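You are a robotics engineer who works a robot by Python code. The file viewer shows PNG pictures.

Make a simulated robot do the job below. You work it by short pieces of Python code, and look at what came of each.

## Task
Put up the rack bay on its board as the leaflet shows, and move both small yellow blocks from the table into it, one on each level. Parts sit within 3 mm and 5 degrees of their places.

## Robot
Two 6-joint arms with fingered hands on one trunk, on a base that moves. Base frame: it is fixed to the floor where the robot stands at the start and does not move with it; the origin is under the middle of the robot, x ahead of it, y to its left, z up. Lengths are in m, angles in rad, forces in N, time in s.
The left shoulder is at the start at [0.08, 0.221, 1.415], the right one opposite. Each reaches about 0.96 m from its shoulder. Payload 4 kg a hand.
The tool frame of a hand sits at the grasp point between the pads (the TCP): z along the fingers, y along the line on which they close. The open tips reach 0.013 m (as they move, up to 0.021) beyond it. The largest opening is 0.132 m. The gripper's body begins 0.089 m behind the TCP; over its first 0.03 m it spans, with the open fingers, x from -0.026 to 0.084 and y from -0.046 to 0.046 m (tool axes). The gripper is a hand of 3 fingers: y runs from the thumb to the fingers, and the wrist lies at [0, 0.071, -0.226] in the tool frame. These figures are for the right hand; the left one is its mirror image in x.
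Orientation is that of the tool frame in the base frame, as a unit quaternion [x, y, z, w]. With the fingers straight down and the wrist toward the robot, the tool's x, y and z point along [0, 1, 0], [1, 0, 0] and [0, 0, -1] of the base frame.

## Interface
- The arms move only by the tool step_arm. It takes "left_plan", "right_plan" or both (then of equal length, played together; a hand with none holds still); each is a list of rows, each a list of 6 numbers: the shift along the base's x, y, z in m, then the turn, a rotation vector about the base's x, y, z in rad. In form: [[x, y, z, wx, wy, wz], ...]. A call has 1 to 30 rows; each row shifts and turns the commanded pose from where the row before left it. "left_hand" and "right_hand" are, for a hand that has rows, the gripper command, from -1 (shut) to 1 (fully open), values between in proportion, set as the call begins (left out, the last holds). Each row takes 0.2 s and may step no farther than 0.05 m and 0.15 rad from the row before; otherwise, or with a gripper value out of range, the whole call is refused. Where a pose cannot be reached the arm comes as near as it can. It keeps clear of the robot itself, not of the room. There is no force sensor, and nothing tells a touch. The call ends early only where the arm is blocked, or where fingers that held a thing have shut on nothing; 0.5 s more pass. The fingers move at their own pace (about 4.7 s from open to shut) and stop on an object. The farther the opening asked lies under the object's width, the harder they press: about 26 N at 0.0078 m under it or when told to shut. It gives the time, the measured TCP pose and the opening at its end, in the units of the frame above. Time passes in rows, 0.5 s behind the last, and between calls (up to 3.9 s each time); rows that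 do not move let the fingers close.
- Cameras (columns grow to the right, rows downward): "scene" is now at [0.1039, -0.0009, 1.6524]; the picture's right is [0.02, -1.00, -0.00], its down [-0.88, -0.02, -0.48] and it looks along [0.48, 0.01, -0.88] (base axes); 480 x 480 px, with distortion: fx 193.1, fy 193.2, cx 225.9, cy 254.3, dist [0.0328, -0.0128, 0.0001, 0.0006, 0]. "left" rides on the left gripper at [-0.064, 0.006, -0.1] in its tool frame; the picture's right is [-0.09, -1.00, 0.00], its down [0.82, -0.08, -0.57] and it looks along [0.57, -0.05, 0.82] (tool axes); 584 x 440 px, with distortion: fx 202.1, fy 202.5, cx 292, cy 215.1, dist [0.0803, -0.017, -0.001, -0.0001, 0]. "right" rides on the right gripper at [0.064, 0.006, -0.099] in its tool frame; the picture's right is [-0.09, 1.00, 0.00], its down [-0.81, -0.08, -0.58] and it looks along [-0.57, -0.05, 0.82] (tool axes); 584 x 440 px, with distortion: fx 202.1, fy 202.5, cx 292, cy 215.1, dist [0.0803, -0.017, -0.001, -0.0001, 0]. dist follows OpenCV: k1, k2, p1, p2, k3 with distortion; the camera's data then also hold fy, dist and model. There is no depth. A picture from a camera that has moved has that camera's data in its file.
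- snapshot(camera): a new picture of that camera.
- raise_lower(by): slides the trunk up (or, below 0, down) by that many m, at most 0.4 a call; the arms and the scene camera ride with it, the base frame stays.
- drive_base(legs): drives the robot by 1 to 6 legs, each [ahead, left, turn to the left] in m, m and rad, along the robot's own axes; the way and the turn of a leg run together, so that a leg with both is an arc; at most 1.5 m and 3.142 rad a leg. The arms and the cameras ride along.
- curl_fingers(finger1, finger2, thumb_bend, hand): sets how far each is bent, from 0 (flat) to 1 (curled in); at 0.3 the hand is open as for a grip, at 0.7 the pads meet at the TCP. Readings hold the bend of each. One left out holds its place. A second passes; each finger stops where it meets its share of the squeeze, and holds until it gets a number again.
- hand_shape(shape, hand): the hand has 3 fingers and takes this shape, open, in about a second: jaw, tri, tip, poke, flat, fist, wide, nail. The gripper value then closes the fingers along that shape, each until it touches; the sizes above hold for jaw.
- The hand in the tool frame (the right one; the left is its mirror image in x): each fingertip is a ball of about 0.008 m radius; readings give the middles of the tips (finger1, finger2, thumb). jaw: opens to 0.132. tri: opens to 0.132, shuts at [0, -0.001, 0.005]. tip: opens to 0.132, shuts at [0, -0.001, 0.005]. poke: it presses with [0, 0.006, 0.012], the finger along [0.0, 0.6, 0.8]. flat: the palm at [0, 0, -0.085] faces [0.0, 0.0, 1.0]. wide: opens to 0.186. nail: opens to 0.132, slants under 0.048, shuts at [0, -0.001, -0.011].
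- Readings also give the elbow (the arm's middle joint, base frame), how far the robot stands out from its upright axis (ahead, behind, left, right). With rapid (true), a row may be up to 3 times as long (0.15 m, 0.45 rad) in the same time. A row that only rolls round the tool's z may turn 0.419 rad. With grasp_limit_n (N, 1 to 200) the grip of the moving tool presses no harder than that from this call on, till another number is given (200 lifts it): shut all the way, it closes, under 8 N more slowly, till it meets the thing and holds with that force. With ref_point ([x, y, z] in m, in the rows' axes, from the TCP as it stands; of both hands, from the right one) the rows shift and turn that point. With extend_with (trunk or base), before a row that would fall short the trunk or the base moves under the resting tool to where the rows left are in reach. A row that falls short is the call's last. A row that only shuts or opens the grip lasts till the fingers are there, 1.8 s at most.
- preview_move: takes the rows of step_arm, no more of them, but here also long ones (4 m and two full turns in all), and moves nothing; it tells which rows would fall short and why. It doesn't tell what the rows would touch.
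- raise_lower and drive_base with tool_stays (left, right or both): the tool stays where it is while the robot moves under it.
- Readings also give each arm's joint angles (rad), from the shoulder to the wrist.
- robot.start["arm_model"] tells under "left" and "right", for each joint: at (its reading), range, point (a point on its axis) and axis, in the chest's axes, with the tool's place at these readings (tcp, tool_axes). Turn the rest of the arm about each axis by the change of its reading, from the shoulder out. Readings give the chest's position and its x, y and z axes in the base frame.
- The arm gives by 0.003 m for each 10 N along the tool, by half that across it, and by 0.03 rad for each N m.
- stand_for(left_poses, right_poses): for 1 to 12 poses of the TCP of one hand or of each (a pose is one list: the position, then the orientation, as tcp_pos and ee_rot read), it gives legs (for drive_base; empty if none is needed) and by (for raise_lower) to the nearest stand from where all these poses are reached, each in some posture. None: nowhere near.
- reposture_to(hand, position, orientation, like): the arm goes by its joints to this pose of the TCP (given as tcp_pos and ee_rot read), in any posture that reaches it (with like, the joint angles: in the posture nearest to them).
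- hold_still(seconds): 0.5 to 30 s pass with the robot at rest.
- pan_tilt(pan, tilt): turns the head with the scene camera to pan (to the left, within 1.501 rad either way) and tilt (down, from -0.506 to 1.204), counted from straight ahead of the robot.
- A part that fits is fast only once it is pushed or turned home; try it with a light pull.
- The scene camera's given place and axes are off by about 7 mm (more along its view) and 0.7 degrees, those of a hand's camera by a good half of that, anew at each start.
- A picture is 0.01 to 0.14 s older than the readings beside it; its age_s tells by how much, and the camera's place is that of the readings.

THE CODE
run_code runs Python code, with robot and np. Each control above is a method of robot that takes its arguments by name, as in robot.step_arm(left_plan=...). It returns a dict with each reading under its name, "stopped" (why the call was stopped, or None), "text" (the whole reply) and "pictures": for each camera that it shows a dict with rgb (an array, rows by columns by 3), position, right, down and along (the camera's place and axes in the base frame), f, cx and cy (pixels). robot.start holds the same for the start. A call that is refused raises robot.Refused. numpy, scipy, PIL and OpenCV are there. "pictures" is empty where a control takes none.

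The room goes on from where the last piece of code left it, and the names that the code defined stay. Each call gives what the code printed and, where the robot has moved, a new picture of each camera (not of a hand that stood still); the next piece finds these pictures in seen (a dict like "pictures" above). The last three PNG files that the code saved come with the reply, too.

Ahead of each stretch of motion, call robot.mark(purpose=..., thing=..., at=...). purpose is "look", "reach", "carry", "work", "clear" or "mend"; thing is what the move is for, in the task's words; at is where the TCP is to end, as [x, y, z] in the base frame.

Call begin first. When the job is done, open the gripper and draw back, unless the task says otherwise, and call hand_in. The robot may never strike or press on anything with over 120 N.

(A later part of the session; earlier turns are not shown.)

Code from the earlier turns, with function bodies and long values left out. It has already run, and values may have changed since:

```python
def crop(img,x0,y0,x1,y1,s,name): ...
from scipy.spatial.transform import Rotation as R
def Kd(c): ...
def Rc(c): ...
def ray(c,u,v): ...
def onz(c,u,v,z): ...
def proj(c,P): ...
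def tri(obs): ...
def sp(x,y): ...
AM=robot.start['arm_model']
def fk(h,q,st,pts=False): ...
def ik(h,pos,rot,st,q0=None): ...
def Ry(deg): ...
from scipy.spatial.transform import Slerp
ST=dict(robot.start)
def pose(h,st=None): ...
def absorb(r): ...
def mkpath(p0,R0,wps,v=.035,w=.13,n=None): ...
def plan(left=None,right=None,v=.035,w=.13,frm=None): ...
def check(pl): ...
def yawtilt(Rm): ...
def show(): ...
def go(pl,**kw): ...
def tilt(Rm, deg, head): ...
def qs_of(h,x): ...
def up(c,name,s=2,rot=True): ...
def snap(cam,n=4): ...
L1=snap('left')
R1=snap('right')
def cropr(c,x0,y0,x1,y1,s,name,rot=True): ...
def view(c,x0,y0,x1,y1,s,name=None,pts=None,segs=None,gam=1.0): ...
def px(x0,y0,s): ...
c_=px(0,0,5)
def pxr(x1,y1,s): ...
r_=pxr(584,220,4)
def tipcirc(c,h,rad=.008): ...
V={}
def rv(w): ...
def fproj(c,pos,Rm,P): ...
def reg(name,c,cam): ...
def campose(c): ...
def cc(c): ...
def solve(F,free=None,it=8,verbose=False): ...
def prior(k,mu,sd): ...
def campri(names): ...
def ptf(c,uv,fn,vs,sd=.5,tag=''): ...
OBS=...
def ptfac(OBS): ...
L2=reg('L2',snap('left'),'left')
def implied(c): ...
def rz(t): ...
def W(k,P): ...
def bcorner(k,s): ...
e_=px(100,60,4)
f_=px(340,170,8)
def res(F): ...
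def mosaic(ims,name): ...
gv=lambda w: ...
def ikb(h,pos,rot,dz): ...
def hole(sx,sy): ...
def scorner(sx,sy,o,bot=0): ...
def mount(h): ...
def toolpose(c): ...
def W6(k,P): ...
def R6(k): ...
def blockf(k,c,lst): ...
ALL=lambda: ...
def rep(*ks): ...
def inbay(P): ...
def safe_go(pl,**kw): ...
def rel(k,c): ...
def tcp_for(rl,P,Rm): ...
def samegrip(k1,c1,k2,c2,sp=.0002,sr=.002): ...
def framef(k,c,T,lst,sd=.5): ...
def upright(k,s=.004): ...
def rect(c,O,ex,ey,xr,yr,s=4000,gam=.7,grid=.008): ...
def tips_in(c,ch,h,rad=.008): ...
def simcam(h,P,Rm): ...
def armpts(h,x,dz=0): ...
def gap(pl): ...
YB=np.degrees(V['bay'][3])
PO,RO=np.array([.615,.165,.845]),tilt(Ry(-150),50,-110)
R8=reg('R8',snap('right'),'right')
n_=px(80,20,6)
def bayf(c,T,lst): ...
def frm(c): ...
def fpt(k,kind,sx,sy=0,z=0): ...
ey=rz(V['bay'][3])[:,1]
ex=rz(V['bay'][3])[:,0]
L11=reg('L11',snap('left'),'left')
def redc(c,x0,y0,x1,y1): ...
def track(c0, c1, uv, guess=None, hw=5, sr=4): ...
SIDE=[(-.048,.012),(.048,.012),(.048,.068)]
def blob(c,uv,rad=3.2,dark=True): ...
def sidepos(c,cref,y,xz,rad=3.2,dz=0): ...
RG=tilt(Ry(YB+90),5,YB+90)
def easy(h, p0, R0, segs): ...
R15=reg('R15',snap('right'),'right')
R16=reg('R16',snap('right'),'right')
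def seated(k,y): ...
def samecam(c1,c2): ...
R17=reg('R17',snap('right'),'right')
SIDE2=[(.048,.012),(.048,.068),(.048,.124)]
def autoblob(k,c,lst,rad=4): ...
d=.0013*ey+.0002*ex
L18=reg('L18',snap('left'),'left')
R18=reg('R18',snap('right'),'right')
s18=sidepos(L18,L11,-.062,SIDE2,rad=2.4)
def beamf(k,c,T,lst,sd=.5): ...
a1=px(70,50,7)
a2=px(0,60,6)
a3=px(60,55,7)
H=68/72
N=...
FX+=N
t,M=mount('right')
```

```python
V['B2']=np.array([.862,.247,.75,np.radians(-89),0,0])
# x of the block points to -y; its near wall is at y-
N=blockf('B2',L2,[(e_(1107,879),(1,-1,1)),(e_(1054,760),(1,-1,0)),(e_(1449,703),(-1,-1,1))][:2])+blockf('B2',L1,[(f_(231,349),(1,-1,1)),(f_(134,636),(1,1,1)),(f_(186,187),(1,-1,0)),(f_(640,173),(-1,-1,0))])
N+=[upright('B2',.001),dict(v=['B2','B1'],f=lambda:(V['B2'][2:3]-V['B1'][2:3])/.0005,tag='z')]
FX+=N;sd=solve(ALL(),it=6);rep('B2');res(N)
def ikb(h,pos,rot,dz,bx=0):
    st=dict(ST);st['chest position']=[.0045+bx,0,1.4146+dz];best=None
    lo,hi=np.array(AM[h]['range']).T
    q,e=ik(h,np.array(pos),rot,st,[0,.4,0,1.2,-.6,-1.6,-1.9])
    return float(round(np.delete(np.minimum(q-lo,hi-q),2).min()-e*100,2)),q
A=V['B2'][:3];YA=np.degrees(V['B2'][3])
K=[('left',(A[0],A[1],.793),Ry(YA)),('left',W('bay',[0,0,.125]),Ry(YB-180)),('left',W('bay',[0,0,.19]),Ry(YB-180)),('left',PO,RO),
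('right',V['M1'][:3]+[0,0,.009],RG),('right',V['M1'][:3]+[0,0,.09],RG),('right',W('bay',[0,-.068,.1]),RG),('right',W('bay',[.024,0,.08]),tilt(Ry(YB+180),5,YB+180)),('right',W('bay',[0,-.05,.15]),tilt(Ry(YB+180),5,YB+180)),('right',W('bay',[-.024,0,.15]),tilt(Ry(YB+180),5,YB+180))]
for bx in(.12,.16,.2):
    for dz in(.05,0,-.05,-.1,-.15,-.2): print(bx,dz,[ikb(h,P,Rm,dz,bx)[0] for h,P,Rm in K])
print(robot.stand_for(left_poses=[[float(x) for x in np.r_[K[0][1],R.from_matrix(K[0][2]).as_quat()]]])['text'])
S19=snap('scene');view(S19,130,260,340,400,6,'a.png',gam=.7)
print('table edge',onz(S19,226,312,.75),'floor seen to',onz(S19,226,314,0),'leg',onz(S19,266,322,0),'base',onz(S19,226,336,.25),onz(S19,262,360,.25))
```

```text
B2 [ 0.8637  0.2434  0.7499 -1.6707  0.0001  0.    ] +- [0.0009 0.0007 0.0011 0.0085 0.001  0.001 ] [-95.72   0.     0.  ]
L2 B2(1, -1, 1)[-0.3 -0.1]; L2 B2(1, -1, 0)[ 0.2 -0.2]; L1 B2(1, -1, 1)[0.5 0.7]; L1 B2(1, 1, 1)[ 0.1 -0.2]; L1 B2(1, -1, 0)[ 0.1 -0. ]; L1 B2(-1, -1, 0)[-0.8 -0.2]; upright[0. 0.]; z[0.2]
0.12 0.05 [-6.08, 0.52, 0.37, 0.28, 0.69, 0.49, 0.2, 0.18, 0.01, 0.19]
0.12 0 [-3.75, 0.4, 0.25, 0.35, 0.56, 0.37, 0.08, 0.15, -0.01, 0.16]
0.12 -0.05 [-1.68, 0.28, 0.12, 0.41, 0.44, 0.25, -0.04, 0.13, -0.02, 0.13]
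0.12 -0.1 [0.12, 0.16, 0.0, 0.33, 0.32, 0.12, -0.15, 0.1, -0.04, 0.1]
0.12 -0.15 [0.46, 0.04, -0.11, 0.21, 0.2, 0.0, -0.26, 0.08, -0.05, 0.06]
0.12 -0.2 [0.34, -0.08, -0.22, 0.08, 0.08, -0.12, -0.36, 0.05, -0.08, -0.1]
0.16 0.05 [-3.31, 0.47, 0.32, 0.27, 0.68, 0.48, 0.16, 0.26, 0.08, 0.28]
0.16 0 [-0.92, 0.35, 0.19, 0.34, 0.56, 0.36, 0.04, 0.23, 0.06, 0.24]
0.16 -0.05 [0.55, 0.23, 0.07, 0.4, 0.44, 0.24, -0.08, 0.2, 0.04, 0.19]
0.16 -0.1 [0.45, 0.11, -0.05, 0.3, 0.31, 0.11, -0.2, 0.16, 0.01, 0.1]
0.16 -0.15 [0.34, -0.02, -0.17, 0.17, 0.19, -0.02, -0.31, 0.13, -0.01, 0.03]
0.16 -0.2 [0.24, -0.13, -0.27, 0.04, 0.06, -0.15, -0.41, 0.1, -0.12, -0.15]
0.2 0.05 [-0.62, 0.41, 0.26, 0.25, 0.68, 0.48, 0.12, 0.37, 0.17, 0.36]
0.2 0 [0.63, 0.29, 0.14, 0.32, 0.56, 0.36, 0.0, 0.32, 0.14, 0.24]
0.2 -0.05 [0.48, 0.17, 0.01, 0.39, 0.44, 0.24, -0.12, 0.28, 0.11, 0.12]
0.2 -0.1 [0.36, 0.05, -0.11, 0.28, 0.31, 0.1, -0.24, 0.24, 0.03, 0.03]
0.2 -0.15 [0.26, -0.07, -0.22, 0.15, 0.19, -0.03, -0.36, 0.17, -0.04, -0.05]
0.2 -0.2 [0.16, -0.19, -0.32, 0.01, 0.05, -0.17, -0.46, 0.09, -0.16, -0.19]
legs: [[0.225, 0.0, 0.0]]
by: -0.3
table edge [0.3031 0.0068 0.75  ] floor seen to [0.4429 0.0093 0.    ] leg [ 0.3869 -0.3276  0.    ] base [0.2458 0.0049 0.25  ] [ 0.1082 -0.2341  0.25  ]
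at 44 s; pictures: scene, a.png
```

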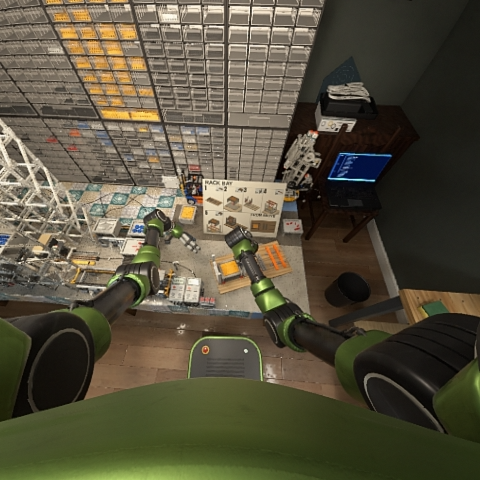

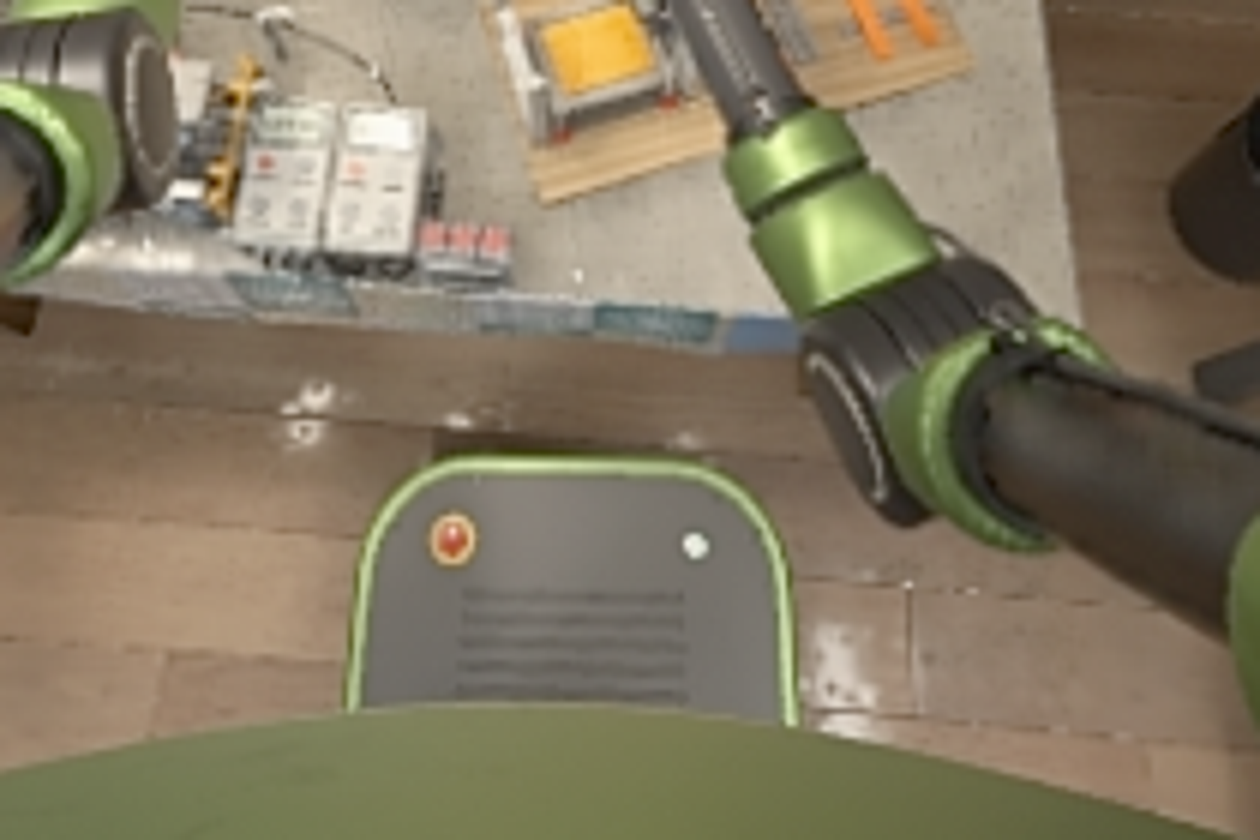

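```python
robot.mark(purpose='clear',thing='second upright frame',at=[.525,-.079,.868])
r=absorb(robot.step_arm(right_plan=[[0]*6],right_hand=gv(.024)));show()
p17,R17t=toolpose(R17);cur=p17+d+[0,0,.001]
g=W6('M1',[0,0,.005])-RG@np.array([0,.0005,.004])
robot.mark(purpose='reach',thing='first orange beam of the rack bay',at=[float(x) for x in g])
pl=easy('right',cur,R17t,[(cur+[0,0,.026],R17t,2),(cur-.055*ey+[0,0,.028],RG,3),(g+[0,0,.035],RG,5)])
print(inbay(pl['right'][1]))
safe_go(pl)
L20=reg('L20',snap('left'),'left');R20=reg('R20',snap('right'),'right');print(sidepos(L20,L11,-.062,SIDE2,rad=2.4),sidepos(L20,L11,.074,SIDE))
r=absorb(robot.drive_base(legs=[[.17,0,0]],tool_stays='both'));show();print(r['text'])
L21=reg('L21',snap('left'),'left');R21=reg('R21',snap('right'),'right');print(toolpose(R20)[0],toolpose(R21)[0],g)
view(R21,160,30,584,330,4,'a.png',gam=.9);view(L21,80,20,300,240,6,'b.png',gam=.8)
```

```text
left [0.6157 0.1664 0.8458] (np.float64(-162.13), array([-14.76, -41.15])) 0.1208 [0.34, 0.34, 0.34]
right [ 0.5245 -0.0787  0.8425] (np.float64(109.25), array([-2.29,  6.  ])) 0.024 [0.63, 0.63, 0.63]
t 45.3 stopped None chest [0.004, 0.0001, 1.4646]
[[ 0.0002 -0.0698  0.0715]
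 [ 0.0002 -0.0698  0.0842]
 [ 0.0002 -0.0698  0.0975]
 [ 0.0002 -0.0796  0.0986]
 [ 0.0002 -0.1016  0.0993]
 [ 0.0002 -0.1248  0.0995]
 [ 0.0001 -0.1496  0.0938]
 [ 0.     -0.1796  0.0801]
 [-0.0001 -0.2086  0.0638]
 [-0.0002 -0.2305  0.0501]
 [-0.0003 -0.2392  0.0443]]
left [0.6143 0.1655 0.8462] (np.float64(-162.13), array([-14.76, -41.15])) 0.1208 [0.34, 0.34, 0.34]
right [ 0.5795 -0.2371  0.815 ] (np.float64(109.61), array([-1.63,  4.72])) 0.0248 [0.63, 0.63, 0.62]
t 47.8 stopped None chest [0.0041, 0.0001, 1.4654]
([[-0.36, -0.64], [0.02, -0.2], [0.27, -0.09]], array([ 0.   , -0.125])) ([[-0.52, -0.34], [-0.51, -0.74], [-0.24, -0.11]], array([ 0.   , -0.125]))
left [0.6144 0.1664 0.8468] (np.float64(-162.03), array([-14.73, -41.18])) 0.1208 [0.34, 0.34, 0.34]
right [ 0.5791 -0.237   0.8159] (np.float64(109.61), array([-1.61,  4.6 ])) 0.0248 [0.63, 0.63, 0.62]
t 51.9 stopped None chest [0.1707, 0.0002, 1.4649]
time_s: 51.9
left_tcp_pos: [0.6144, 0.1664, 0.8468]
left_ee_rot: [0.787, -0.451, 0.074, 0.414]
left_gripper_width: 0.1208
left_shape: jaw
left_bend: [0.34, 0.34, 0.34]
left_fingertips: [[-0.0125, 0.0676, 0.0061], [0.012, 0.0679, 0.0059], [-0.0001, -0.0694, 0.004]]
left_joint angles: [0.237, 0.0, 0.0, 1.522, 0.482, -1.326, -2.733]
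left_elbow: [0.2853, 0.2304, 1.0904]
right_tcp_pos: [0.5791, -0.237, 0.8159]
right_ee_rot: [-0.17, 0.984, 0.042, -0.007]
right_gripper_width: 0.0248
right_shape: jaw
right_bend: [0.63, 0.63, 0.62]
right_fingertips: [[0.0123, 0.0185, 0.0049], [-0.0119, 0.019, 0.0049], [0.0003, -0.0208, 0.004]]
right_joint angles: [-0.101, -0.18, 0.0, 1.737, -0.599, -1.421, -1.763]
right_elbow: [0.2219, -0.2244, 1.0878]
trunk travel left (down, up): [-0.717, 0.123]
robot x, y, heading: [0.1674, 0.003, 0.005]
stands out: [0.526, 0.29, 0.372, 0.304]
chest position: [0.1707, 0.0002, 1.4649]
chest axes: [[1.0, 0.0015, -0.0013], [-0.0015, 1.0, -0.0001], [0.0013, 0.0001, 1.0]]
head pan, tilt: [0.024, 1.072]
[ 0.5806 -0.2387  0.8143] [ 0.5785 -0.2381  0.8159] [ 0.5813 -0.2386  0.7792]
at 52 s; pictures: scene, right, a.png, b.png
```

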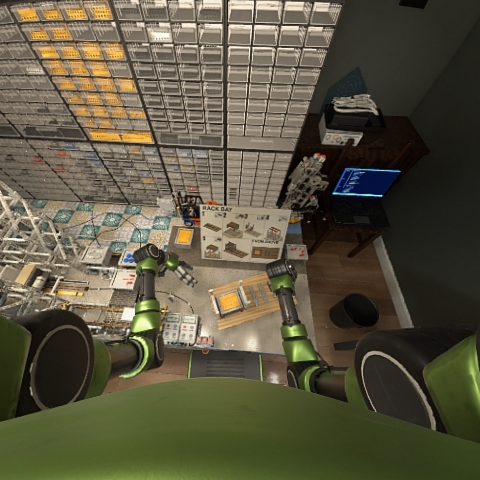

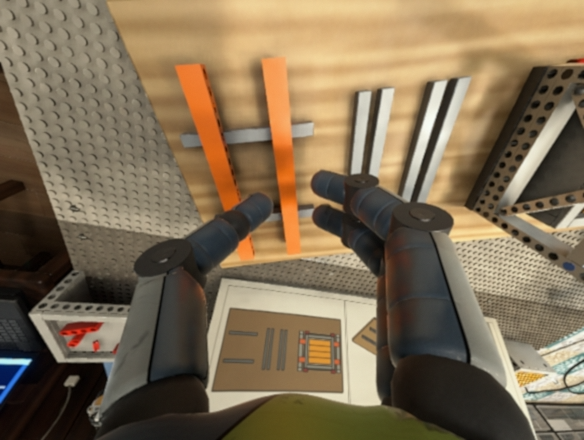

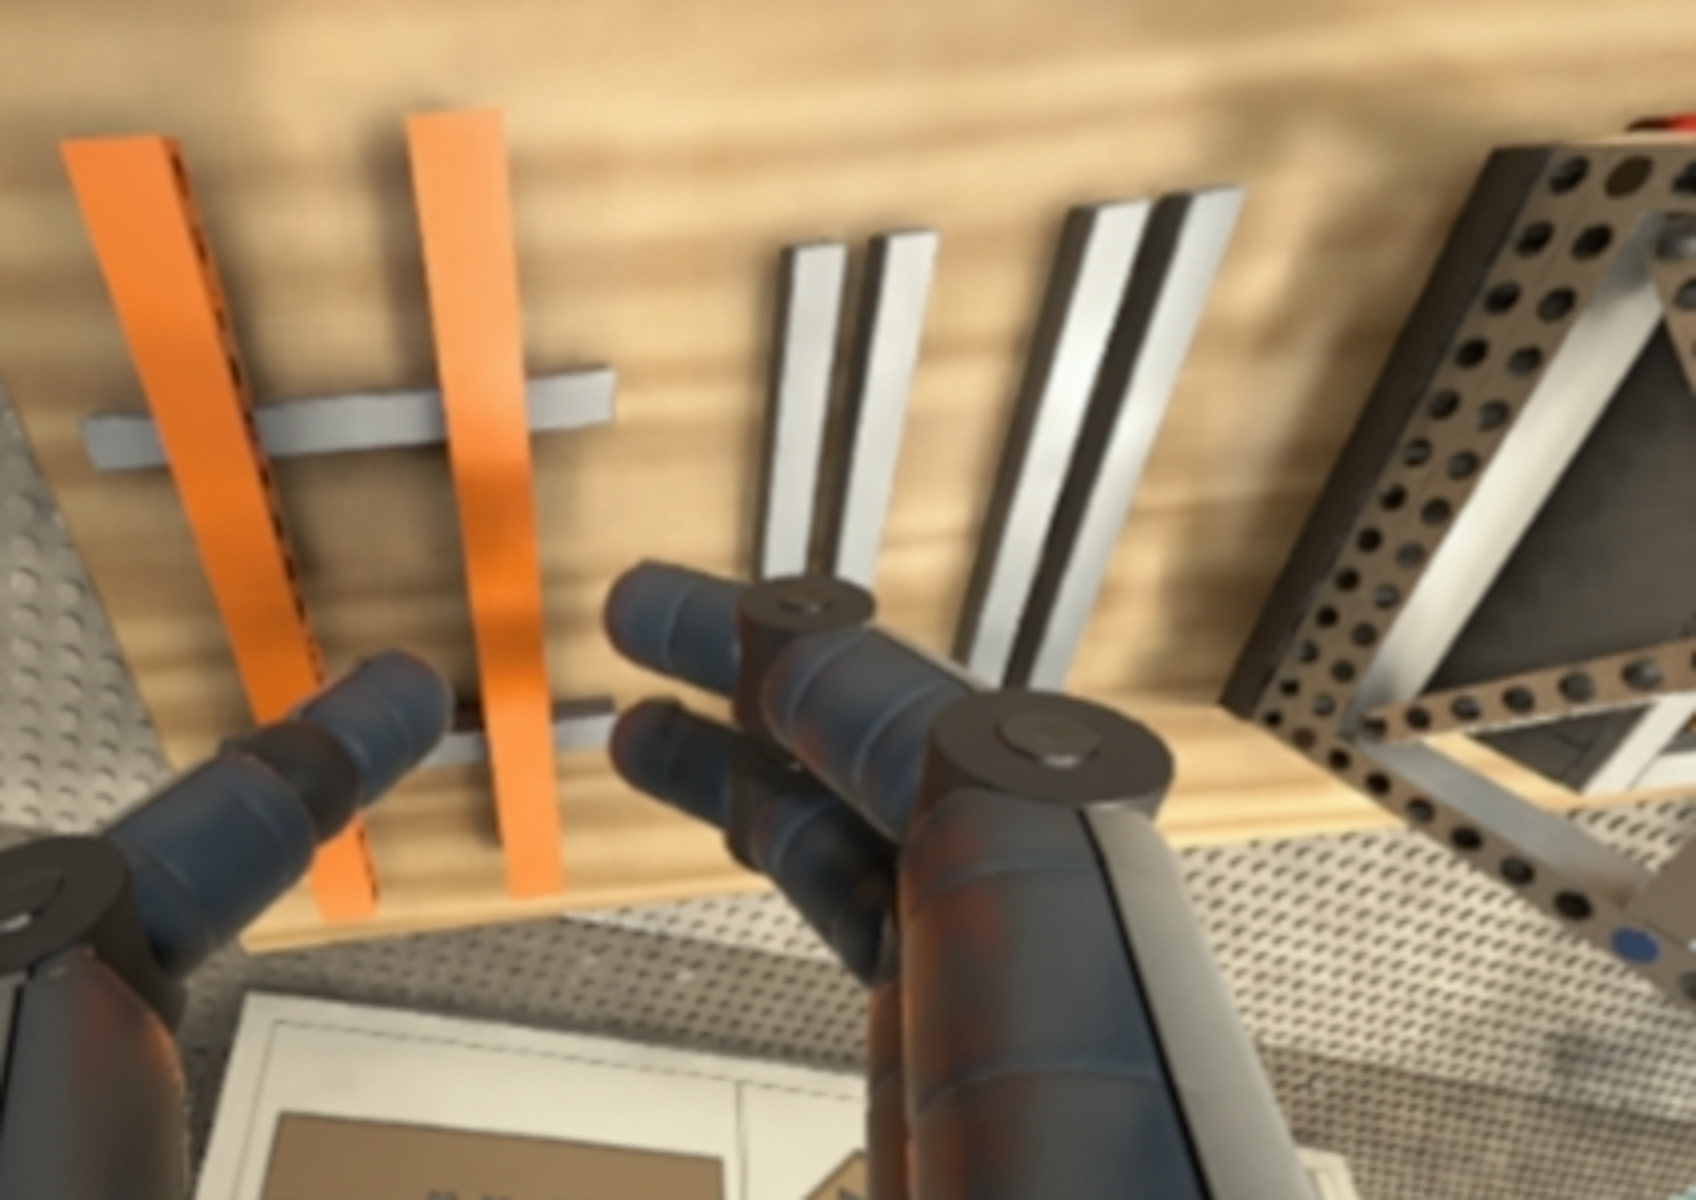

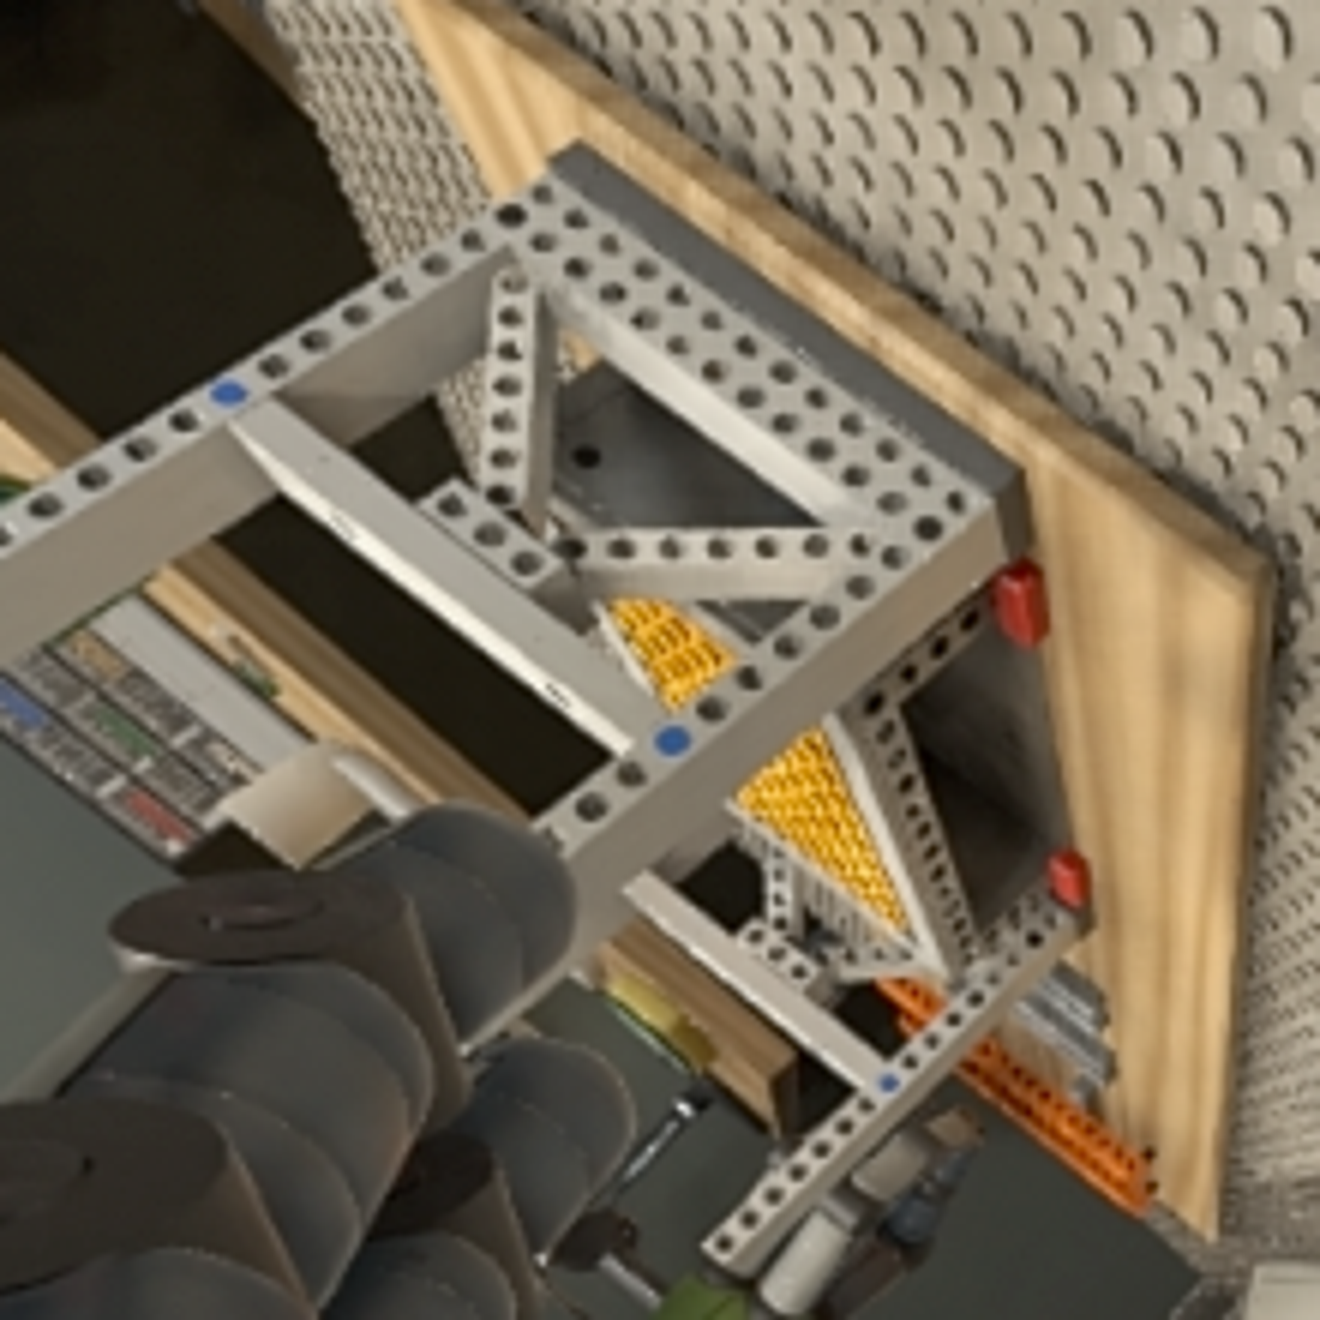

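```python
b1=px(160,30,4)
V['F2f']=np.r_[W('bay',[0,-.068,0]),V['bay'][3],0,0]
N=beamf('M1',R21,b1,[((406,115),(-1,-1,1)),((502,107),(-1,1,1)),((508,898),(1,-1,1)),((562,893),(1,1,1))])+beamf('M2',R21,b1,[((59,142),(-1,-1,1)),((160,134),(-1,1,1)),((321,921),(1,-1,1)),((372,915),(1,1,1))])
N+=framef('F2f',R21,b1,[((1628,177),('side',-.048,-1,.012)),((1635,945),('blue',1,-1)),((1569,175),('side',-.048,-1,.004)),((1273,718),('side',.048,-1,.004)),((1393,497),('side',0,-1,.004))])+[seated('F2f',-.068)]
N+=framef('F1f',L21,lambda *x:blob(L21,n_(*x),4),[((229,393),('blue',-1,1)),((672,741),('blue',1,1)),((511,215),('side',-.048,1,.012)),((928,528),('side',.048,1,.012))])
N+=framef('F2f',L21,lambda *x:blob(L21,n_(*x),2.4),[((889,1084),('blue',1,1)),((724,1243),('side',.048,1,.124)),((1034,938),('side',.048,1,.012))])
OBS['FR'].append((R21,*b1(247,954)));F0=ptfac(OBS)
def campri(names):
    return [prior('n_'+k,np.zeros(6),[.0008]*3+[.002]*3 if int(k[1:])<21 else [.0015]*3+[.003]*3) for k in names]+[prior('m_'+k,np.zeros(6),[.003]*3+[.005]*3) for k in('left','right')]
FX+=N;sd=solve(ALL(),it=6);rep('md','M1','M2','F1f','F2f','n_R21','n_L21');res(N)
tp,tR=toolpose(R21);RG=tilt(Ry(np.degrees(V['M1'][3])+90),5,YB+90)
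g=W6('M1',[0,0,.0047])-RG@np.array([0,0,.004]);print(tp,g)
assert np.abs(g-tp-[0,0,-.036]).max()<.004
safe_go(easy('right',tp,tR,[(g+[0,0,.013],RG,2),(g,RG,2)]))
R22=reg('R22',snap('right'),'right')
r=absorb(robot.step_arm(right_plan=[[0]*6],right_hand=-1));show();print(ST['right_fingertips'])
R23=reg('R23',snap('right'),'right')
mosaic([view(R22,130,30,370,300,4,gam=.8),view(R23,210,30,370,300,4,gam=.8)],'a.png')
```

```text
md [0.0719 0.0063 0.0097] +- [0.0002 0.0001 0.0003] 
M1 [ 0.581  -0.2378  0.7702  0.3367 -0.     -0.0001] +- [0.0006 0.0004 0.001  0.0024 0.002  0.0018] [19.29 -0.   -0.  ]
M2 [ 0.5956 -0.2794  0.77    0.3374 -0.0002  0.0003] +- [0.0006 0.0005 0.001  0.0026 0.002  0.0019] [19.33 -0.01  0.02]
F1f [ 0.479   0.0511  0.7697  0.3422 -0.0023 -0.0002] +- [0.0005 0.0004 0.0008 0.0024 0.0033 0.0022] [19.6  -0.13 -0.01]
F2f [ 0.5242 -0.0772  0.7697  0.3411  0.0002  0.0007] +- [0.0005 0.0004 0.0009 0.0031 0.0044 0.0029] [19.54  0.01  0.04]
n_R21 [ 0.0013  0.0009 -0.0013  0.0002  0.0015 -0.0001] +- [0.0005 0.0005 0.0004 0.0022 0.0022 0.0015] [ 0.01  0.09 -0.01]
n_L21 [-0.     -0.0018 -0.0008  0.0005  0.0003  0.0018] +- [0.0007 0.0008 0.0008 0.0024 0.0024 0.0023] [0.03 0.02 0.1 ]
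R21 M1[-1 -1  1][-0.1  0.2]; R21 M1[-1  1  1][ 0. -0.]; R21 M1[ 1 -1  1][0.2 0.2]; R21 M1[1 1 1][ 0.  -0.1]; R21 M2[-1 -1  1][-0.1 -0.2]; R21 M2[-1  1  1][-0.1  0.2]; R21 M2[ 1 -1  1][-0.1 -0.2]; R21 M2[1 1 1][ 0.7 -0.3]; R21 F2f('side', -0.048, -1, 0.012)[ 0.4 -0.2]; R21 F2f('blue', 1, -1)[-0.1 -0.1]; R21 F2f('side', -0.048, -1, 0.004)[-0.3  0.2]; R21 F2f('side', 0.048, -1, 0.004)[ 0.1 -0.1]; R21 F2f('side', 0, -1, 0.004)[-0.1  0.3]; seated[-0.1 -0.  -0.1  0.   0.   0.1]; L21 F1f('blue', -1, 1)[0.7 0.8]; L21 F1f('blue', 1, 1)[-0.1 -0.3]; L21 F1f('side', -0.048, 1, 0.012)[-0.4 -0.4]; L21 F1f('side', 0.048, 1, 0.012)[-0. -0.]; L21 F2f('blue', 1, 1)[-0.1  0. ]; L21 F2f('side', 0.048, 1, 0.124)[-0.1 -0.1]; L21 F2f('side', 0.048, 1, 0.012)[-0.1  0.1]
[ 0.5796 -0.2372  0.8146] [ 0.5811 -0.2381  0.7789]
left [0.6147 0.1665 0.8468] (np.float64(-162.03), array([-14.73, -41.18])) 0.1208 [0.34, 0.34, 0.34]
right [ 0.5809 -0.2377  0.7794] (np.float64(109.25), array([-1.61,  4.72])) 0.0248 [0.63, 0.63, 0.62]
t 53.1 stopped None chest [0.1709, 0.0002, 1.4649]
left [0.6148 0.1665 0.8468] (np.float64(-162.03), array([-14.73, -41.18])) 0.1208 [0.34, 0.34, 0.34]
right [ 0.5807 -0.2378  0.7794] (np.float64(109.25), array([-1.61,  4.72])) 0.0113 [0.69, 0.69, 0.66]
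t 54.5 stopped None chest [0.1709, 0.0002, 1.4649]
[[0.0119, 0.0106, 0.0054], [-0.012, 0.0101, 0.005], [0.0001, -0.0127, 0.002]]
at 55 s; pictures: scene, right, a.png
```

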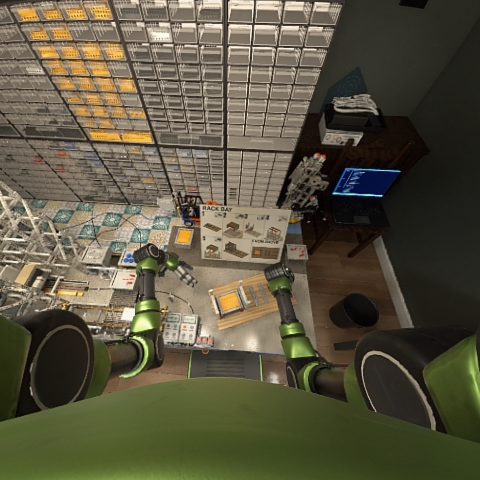

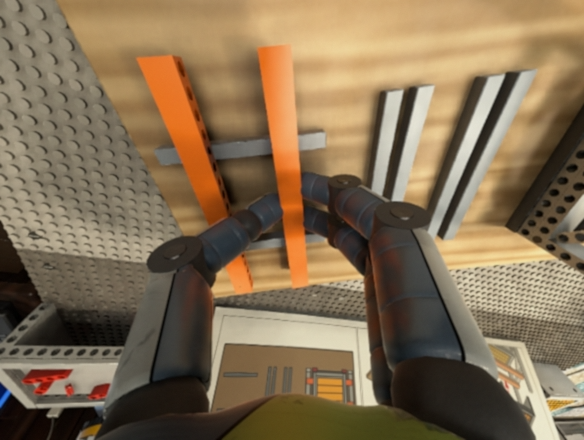

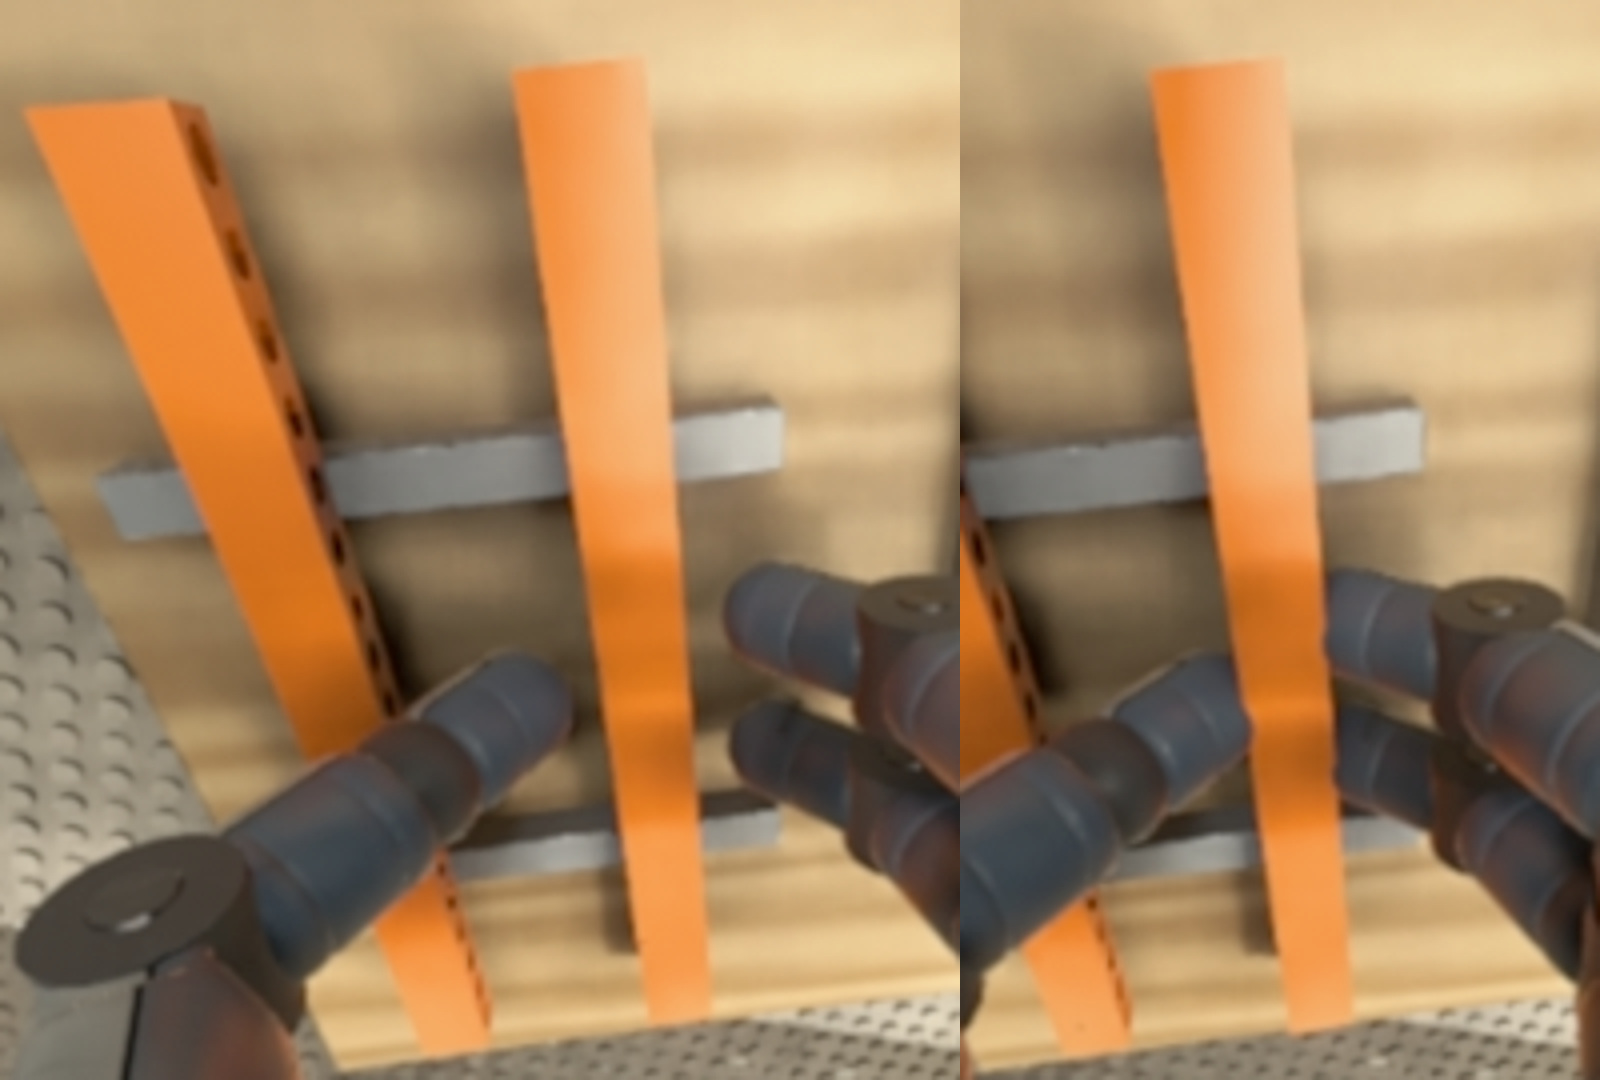

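```python
c1=px(130,30,4);c2=px(210-240,30,4)
V['M1_23']=V['M1'].copy()
N=beamf('M1',R22,c1,[((512,71),(-1,-1,1)),((647,57),(-1,1,1)),((649,1026),(1,-1,1)),((713,1019),(1,1,1))])+beamf('M2',R22,c1,[((21,107),(-1,-1,1)),((166,98),(-1,1,1)),((422,1059),(1,-1,1)),((486,1051),(1,1,1))])
N+=beamf('M1_23',R22,c2,[((1150,71),(-1,-1,1)),((1285,57),(-1,1,1)),((1289,1035),(1,-1,1)),((1354,1027),(1,1,1))])+[upright('M1_23',.03)]
FX+=N;sd=solve(ALL(),it=5);rep('M1','M1_23','n_R22');res(N)
rl=rel('M1_23',R22);tp,tR=toolpose(R22);print(rl)
def beampath(tp,tR,tp2,tR2,hov):
    sl=Slerp([0,1],R.from_matrix([tR,tR2]));Rf=lambda f:sl(f).as_matrix();Pf=lambda f,z:np.r_[(tp+(tp2-tp)*f)[:2],z]
    return easy('right',tp,tR,[(Pf(0,tp[2]+.03),Rf(.02),2),(Pf(.25,.915),Rf(.34),4),(Pf(.7,.935),Rf(.68),4),(Pf(1,.922),Rf(1),4),(tp2+[0,0,hov],tR2,4)])
def beamclear(pl,rl):
    out=[]
    for P,Q in zip(pl['right'][1],pl['right'][2].as_matrix()):
        pts=np.array([[x,y,z] for x in np.linspace(-.072,.072,25) for y in(-.006,.006) for z in(-.007,.01)]);w=inbay(P+(rl[0]+pts@rl[1].T)@Q.T)
        e=np.maximum(np.abs(np.abs(w)-[.048,.068,0])-[.004,.006,.128],0);out.append(np.linalg.norm(e,axis=1).min())
    return np.round(out,3)
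tp2,tR2=tcp_for(rl,W('bay',[-.024,0,.072]),rz(V['bay'][3]+np.pi/2));print(tp2,yawtilt(tR2))
pl=beampath(tp,tR,tp2,tR2,.014);print(beamclear(pl,rl));check(pl);assert beamclear(pl,rl).min()>.012
robot.mark(purpose='carry',thing='first orange beam of the rack bay',at=[float(x) for x in tp2])
safe_go(pl);print(ST['right_fingertips'])
L24=reg('L24',snap('left'),'left');R24=reg('R24',snap('right'),'right')
view(R24,130,20,420,330,5,'a.png',gam=.8);view(L24,90,60,240,210,10,'b.png',gam=.7)
```

```text
M1 [ 0.581  -0.2377  0.7702  0.3378 -0.0001  0.0001] +- [0.0006 0.0004 0.001  0.0021 0.002  0.0017] [19.35 -0.    0.  ]
M1_23 [ 0.5811 -0.2378  0.7712  0.3396  0.0031 -0.0082] +- [0.0006 0.0005 0.0013 0.003  0.0246 0.0161] [19.46  0.18 -0.47]
n_R22 [ 0.0003 -0.0004 -0.0013  0.0007  0.0009 -0.0012] +- [0.0004 0.0005 0.0005 0.0027 0.0025 0.0017] [ 0.04  0.05 -0.07]
R22 M1[-1 -1  1][ 0.  -0.1]; R22 M1[-1  1  1][ 0.  -0.1]; R22 M1[ 1 -1  1][-0.2  0.4]; R22 M1[1 1 1][-0.2  0.2]; R22 M2[-1 -1  1][0.1 0.1]; R22 M2[-1  1  1][-0.1  0.1]; R22 M2[ 1 -1  1][-0.1 -0.2]; R22 M2[1 1 1][ 0.3 -0.5]; R22 M1_23[-1 -1  1][-0.   0.1]; R22 M1_23[-1  1  1][ 0.  -0.1]; R22 M1_23[ 1 -1  1][0.1 0. ]; R22 M1_23[1 1 1][-0.1 -0. ]; upright[ 0.1 -0.1]
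(array([ 0.0004, -0.0004,  0.0068]), array([[-0.9999,  0.0009,  0.0107],
       [ 0.0018,  0.9961,  0.0887],
       [-0.0105,  0.0887, -0.996 ]]))
[ 0.479  -0.0205  0.8486] (np.float64(-160.58), array([-4.59, -2.27]))
[0.158 0.158 0.157 0.143 0.119 0.091 0.063 0.034 0.019 0.03  0.029 0.024
 0.02  0.017 0.017 0.014 0.014 0.014 0.014]
right 18 min [-0.79 -0.33  0.    1.59 -0.61 -1.46 -2.7 ] max [-0.09 -0.14  0.    2.2  -0.27 -1.13 -1.71] end [-0.79 -0.33  0.    1.99 -0.28 -1.13 -2.65]
every row is in reach
right fingertips at the last pose, as now bent (base frame): [[0.472, -0.035, 0.86], [0.465, -0.012, 0.86], [0.49, -0.016, 0.861]]
left [0.6147 0.1666 0.8468] (np.float64(-162.03), array([-14.73, -41.18])) 0.1208 [0.34, 0.34, 0.34]
right [ 0.4783 -0.0202  0.8631] (np.float64(-160.61), array([-4.44, -1.91])) 0.0113 [0.69, 0.69, 0.66]
t 58.7 stopped None chest [0.1705, 0.0004, 1.4649]
[[0.0119, 0.0106, 0.0054], [-0.012, 0.0101, 0.005], [0.0001, -0.0127, 0.002]]
at 59 s; pictures: scene, right, a.png, b.png
```

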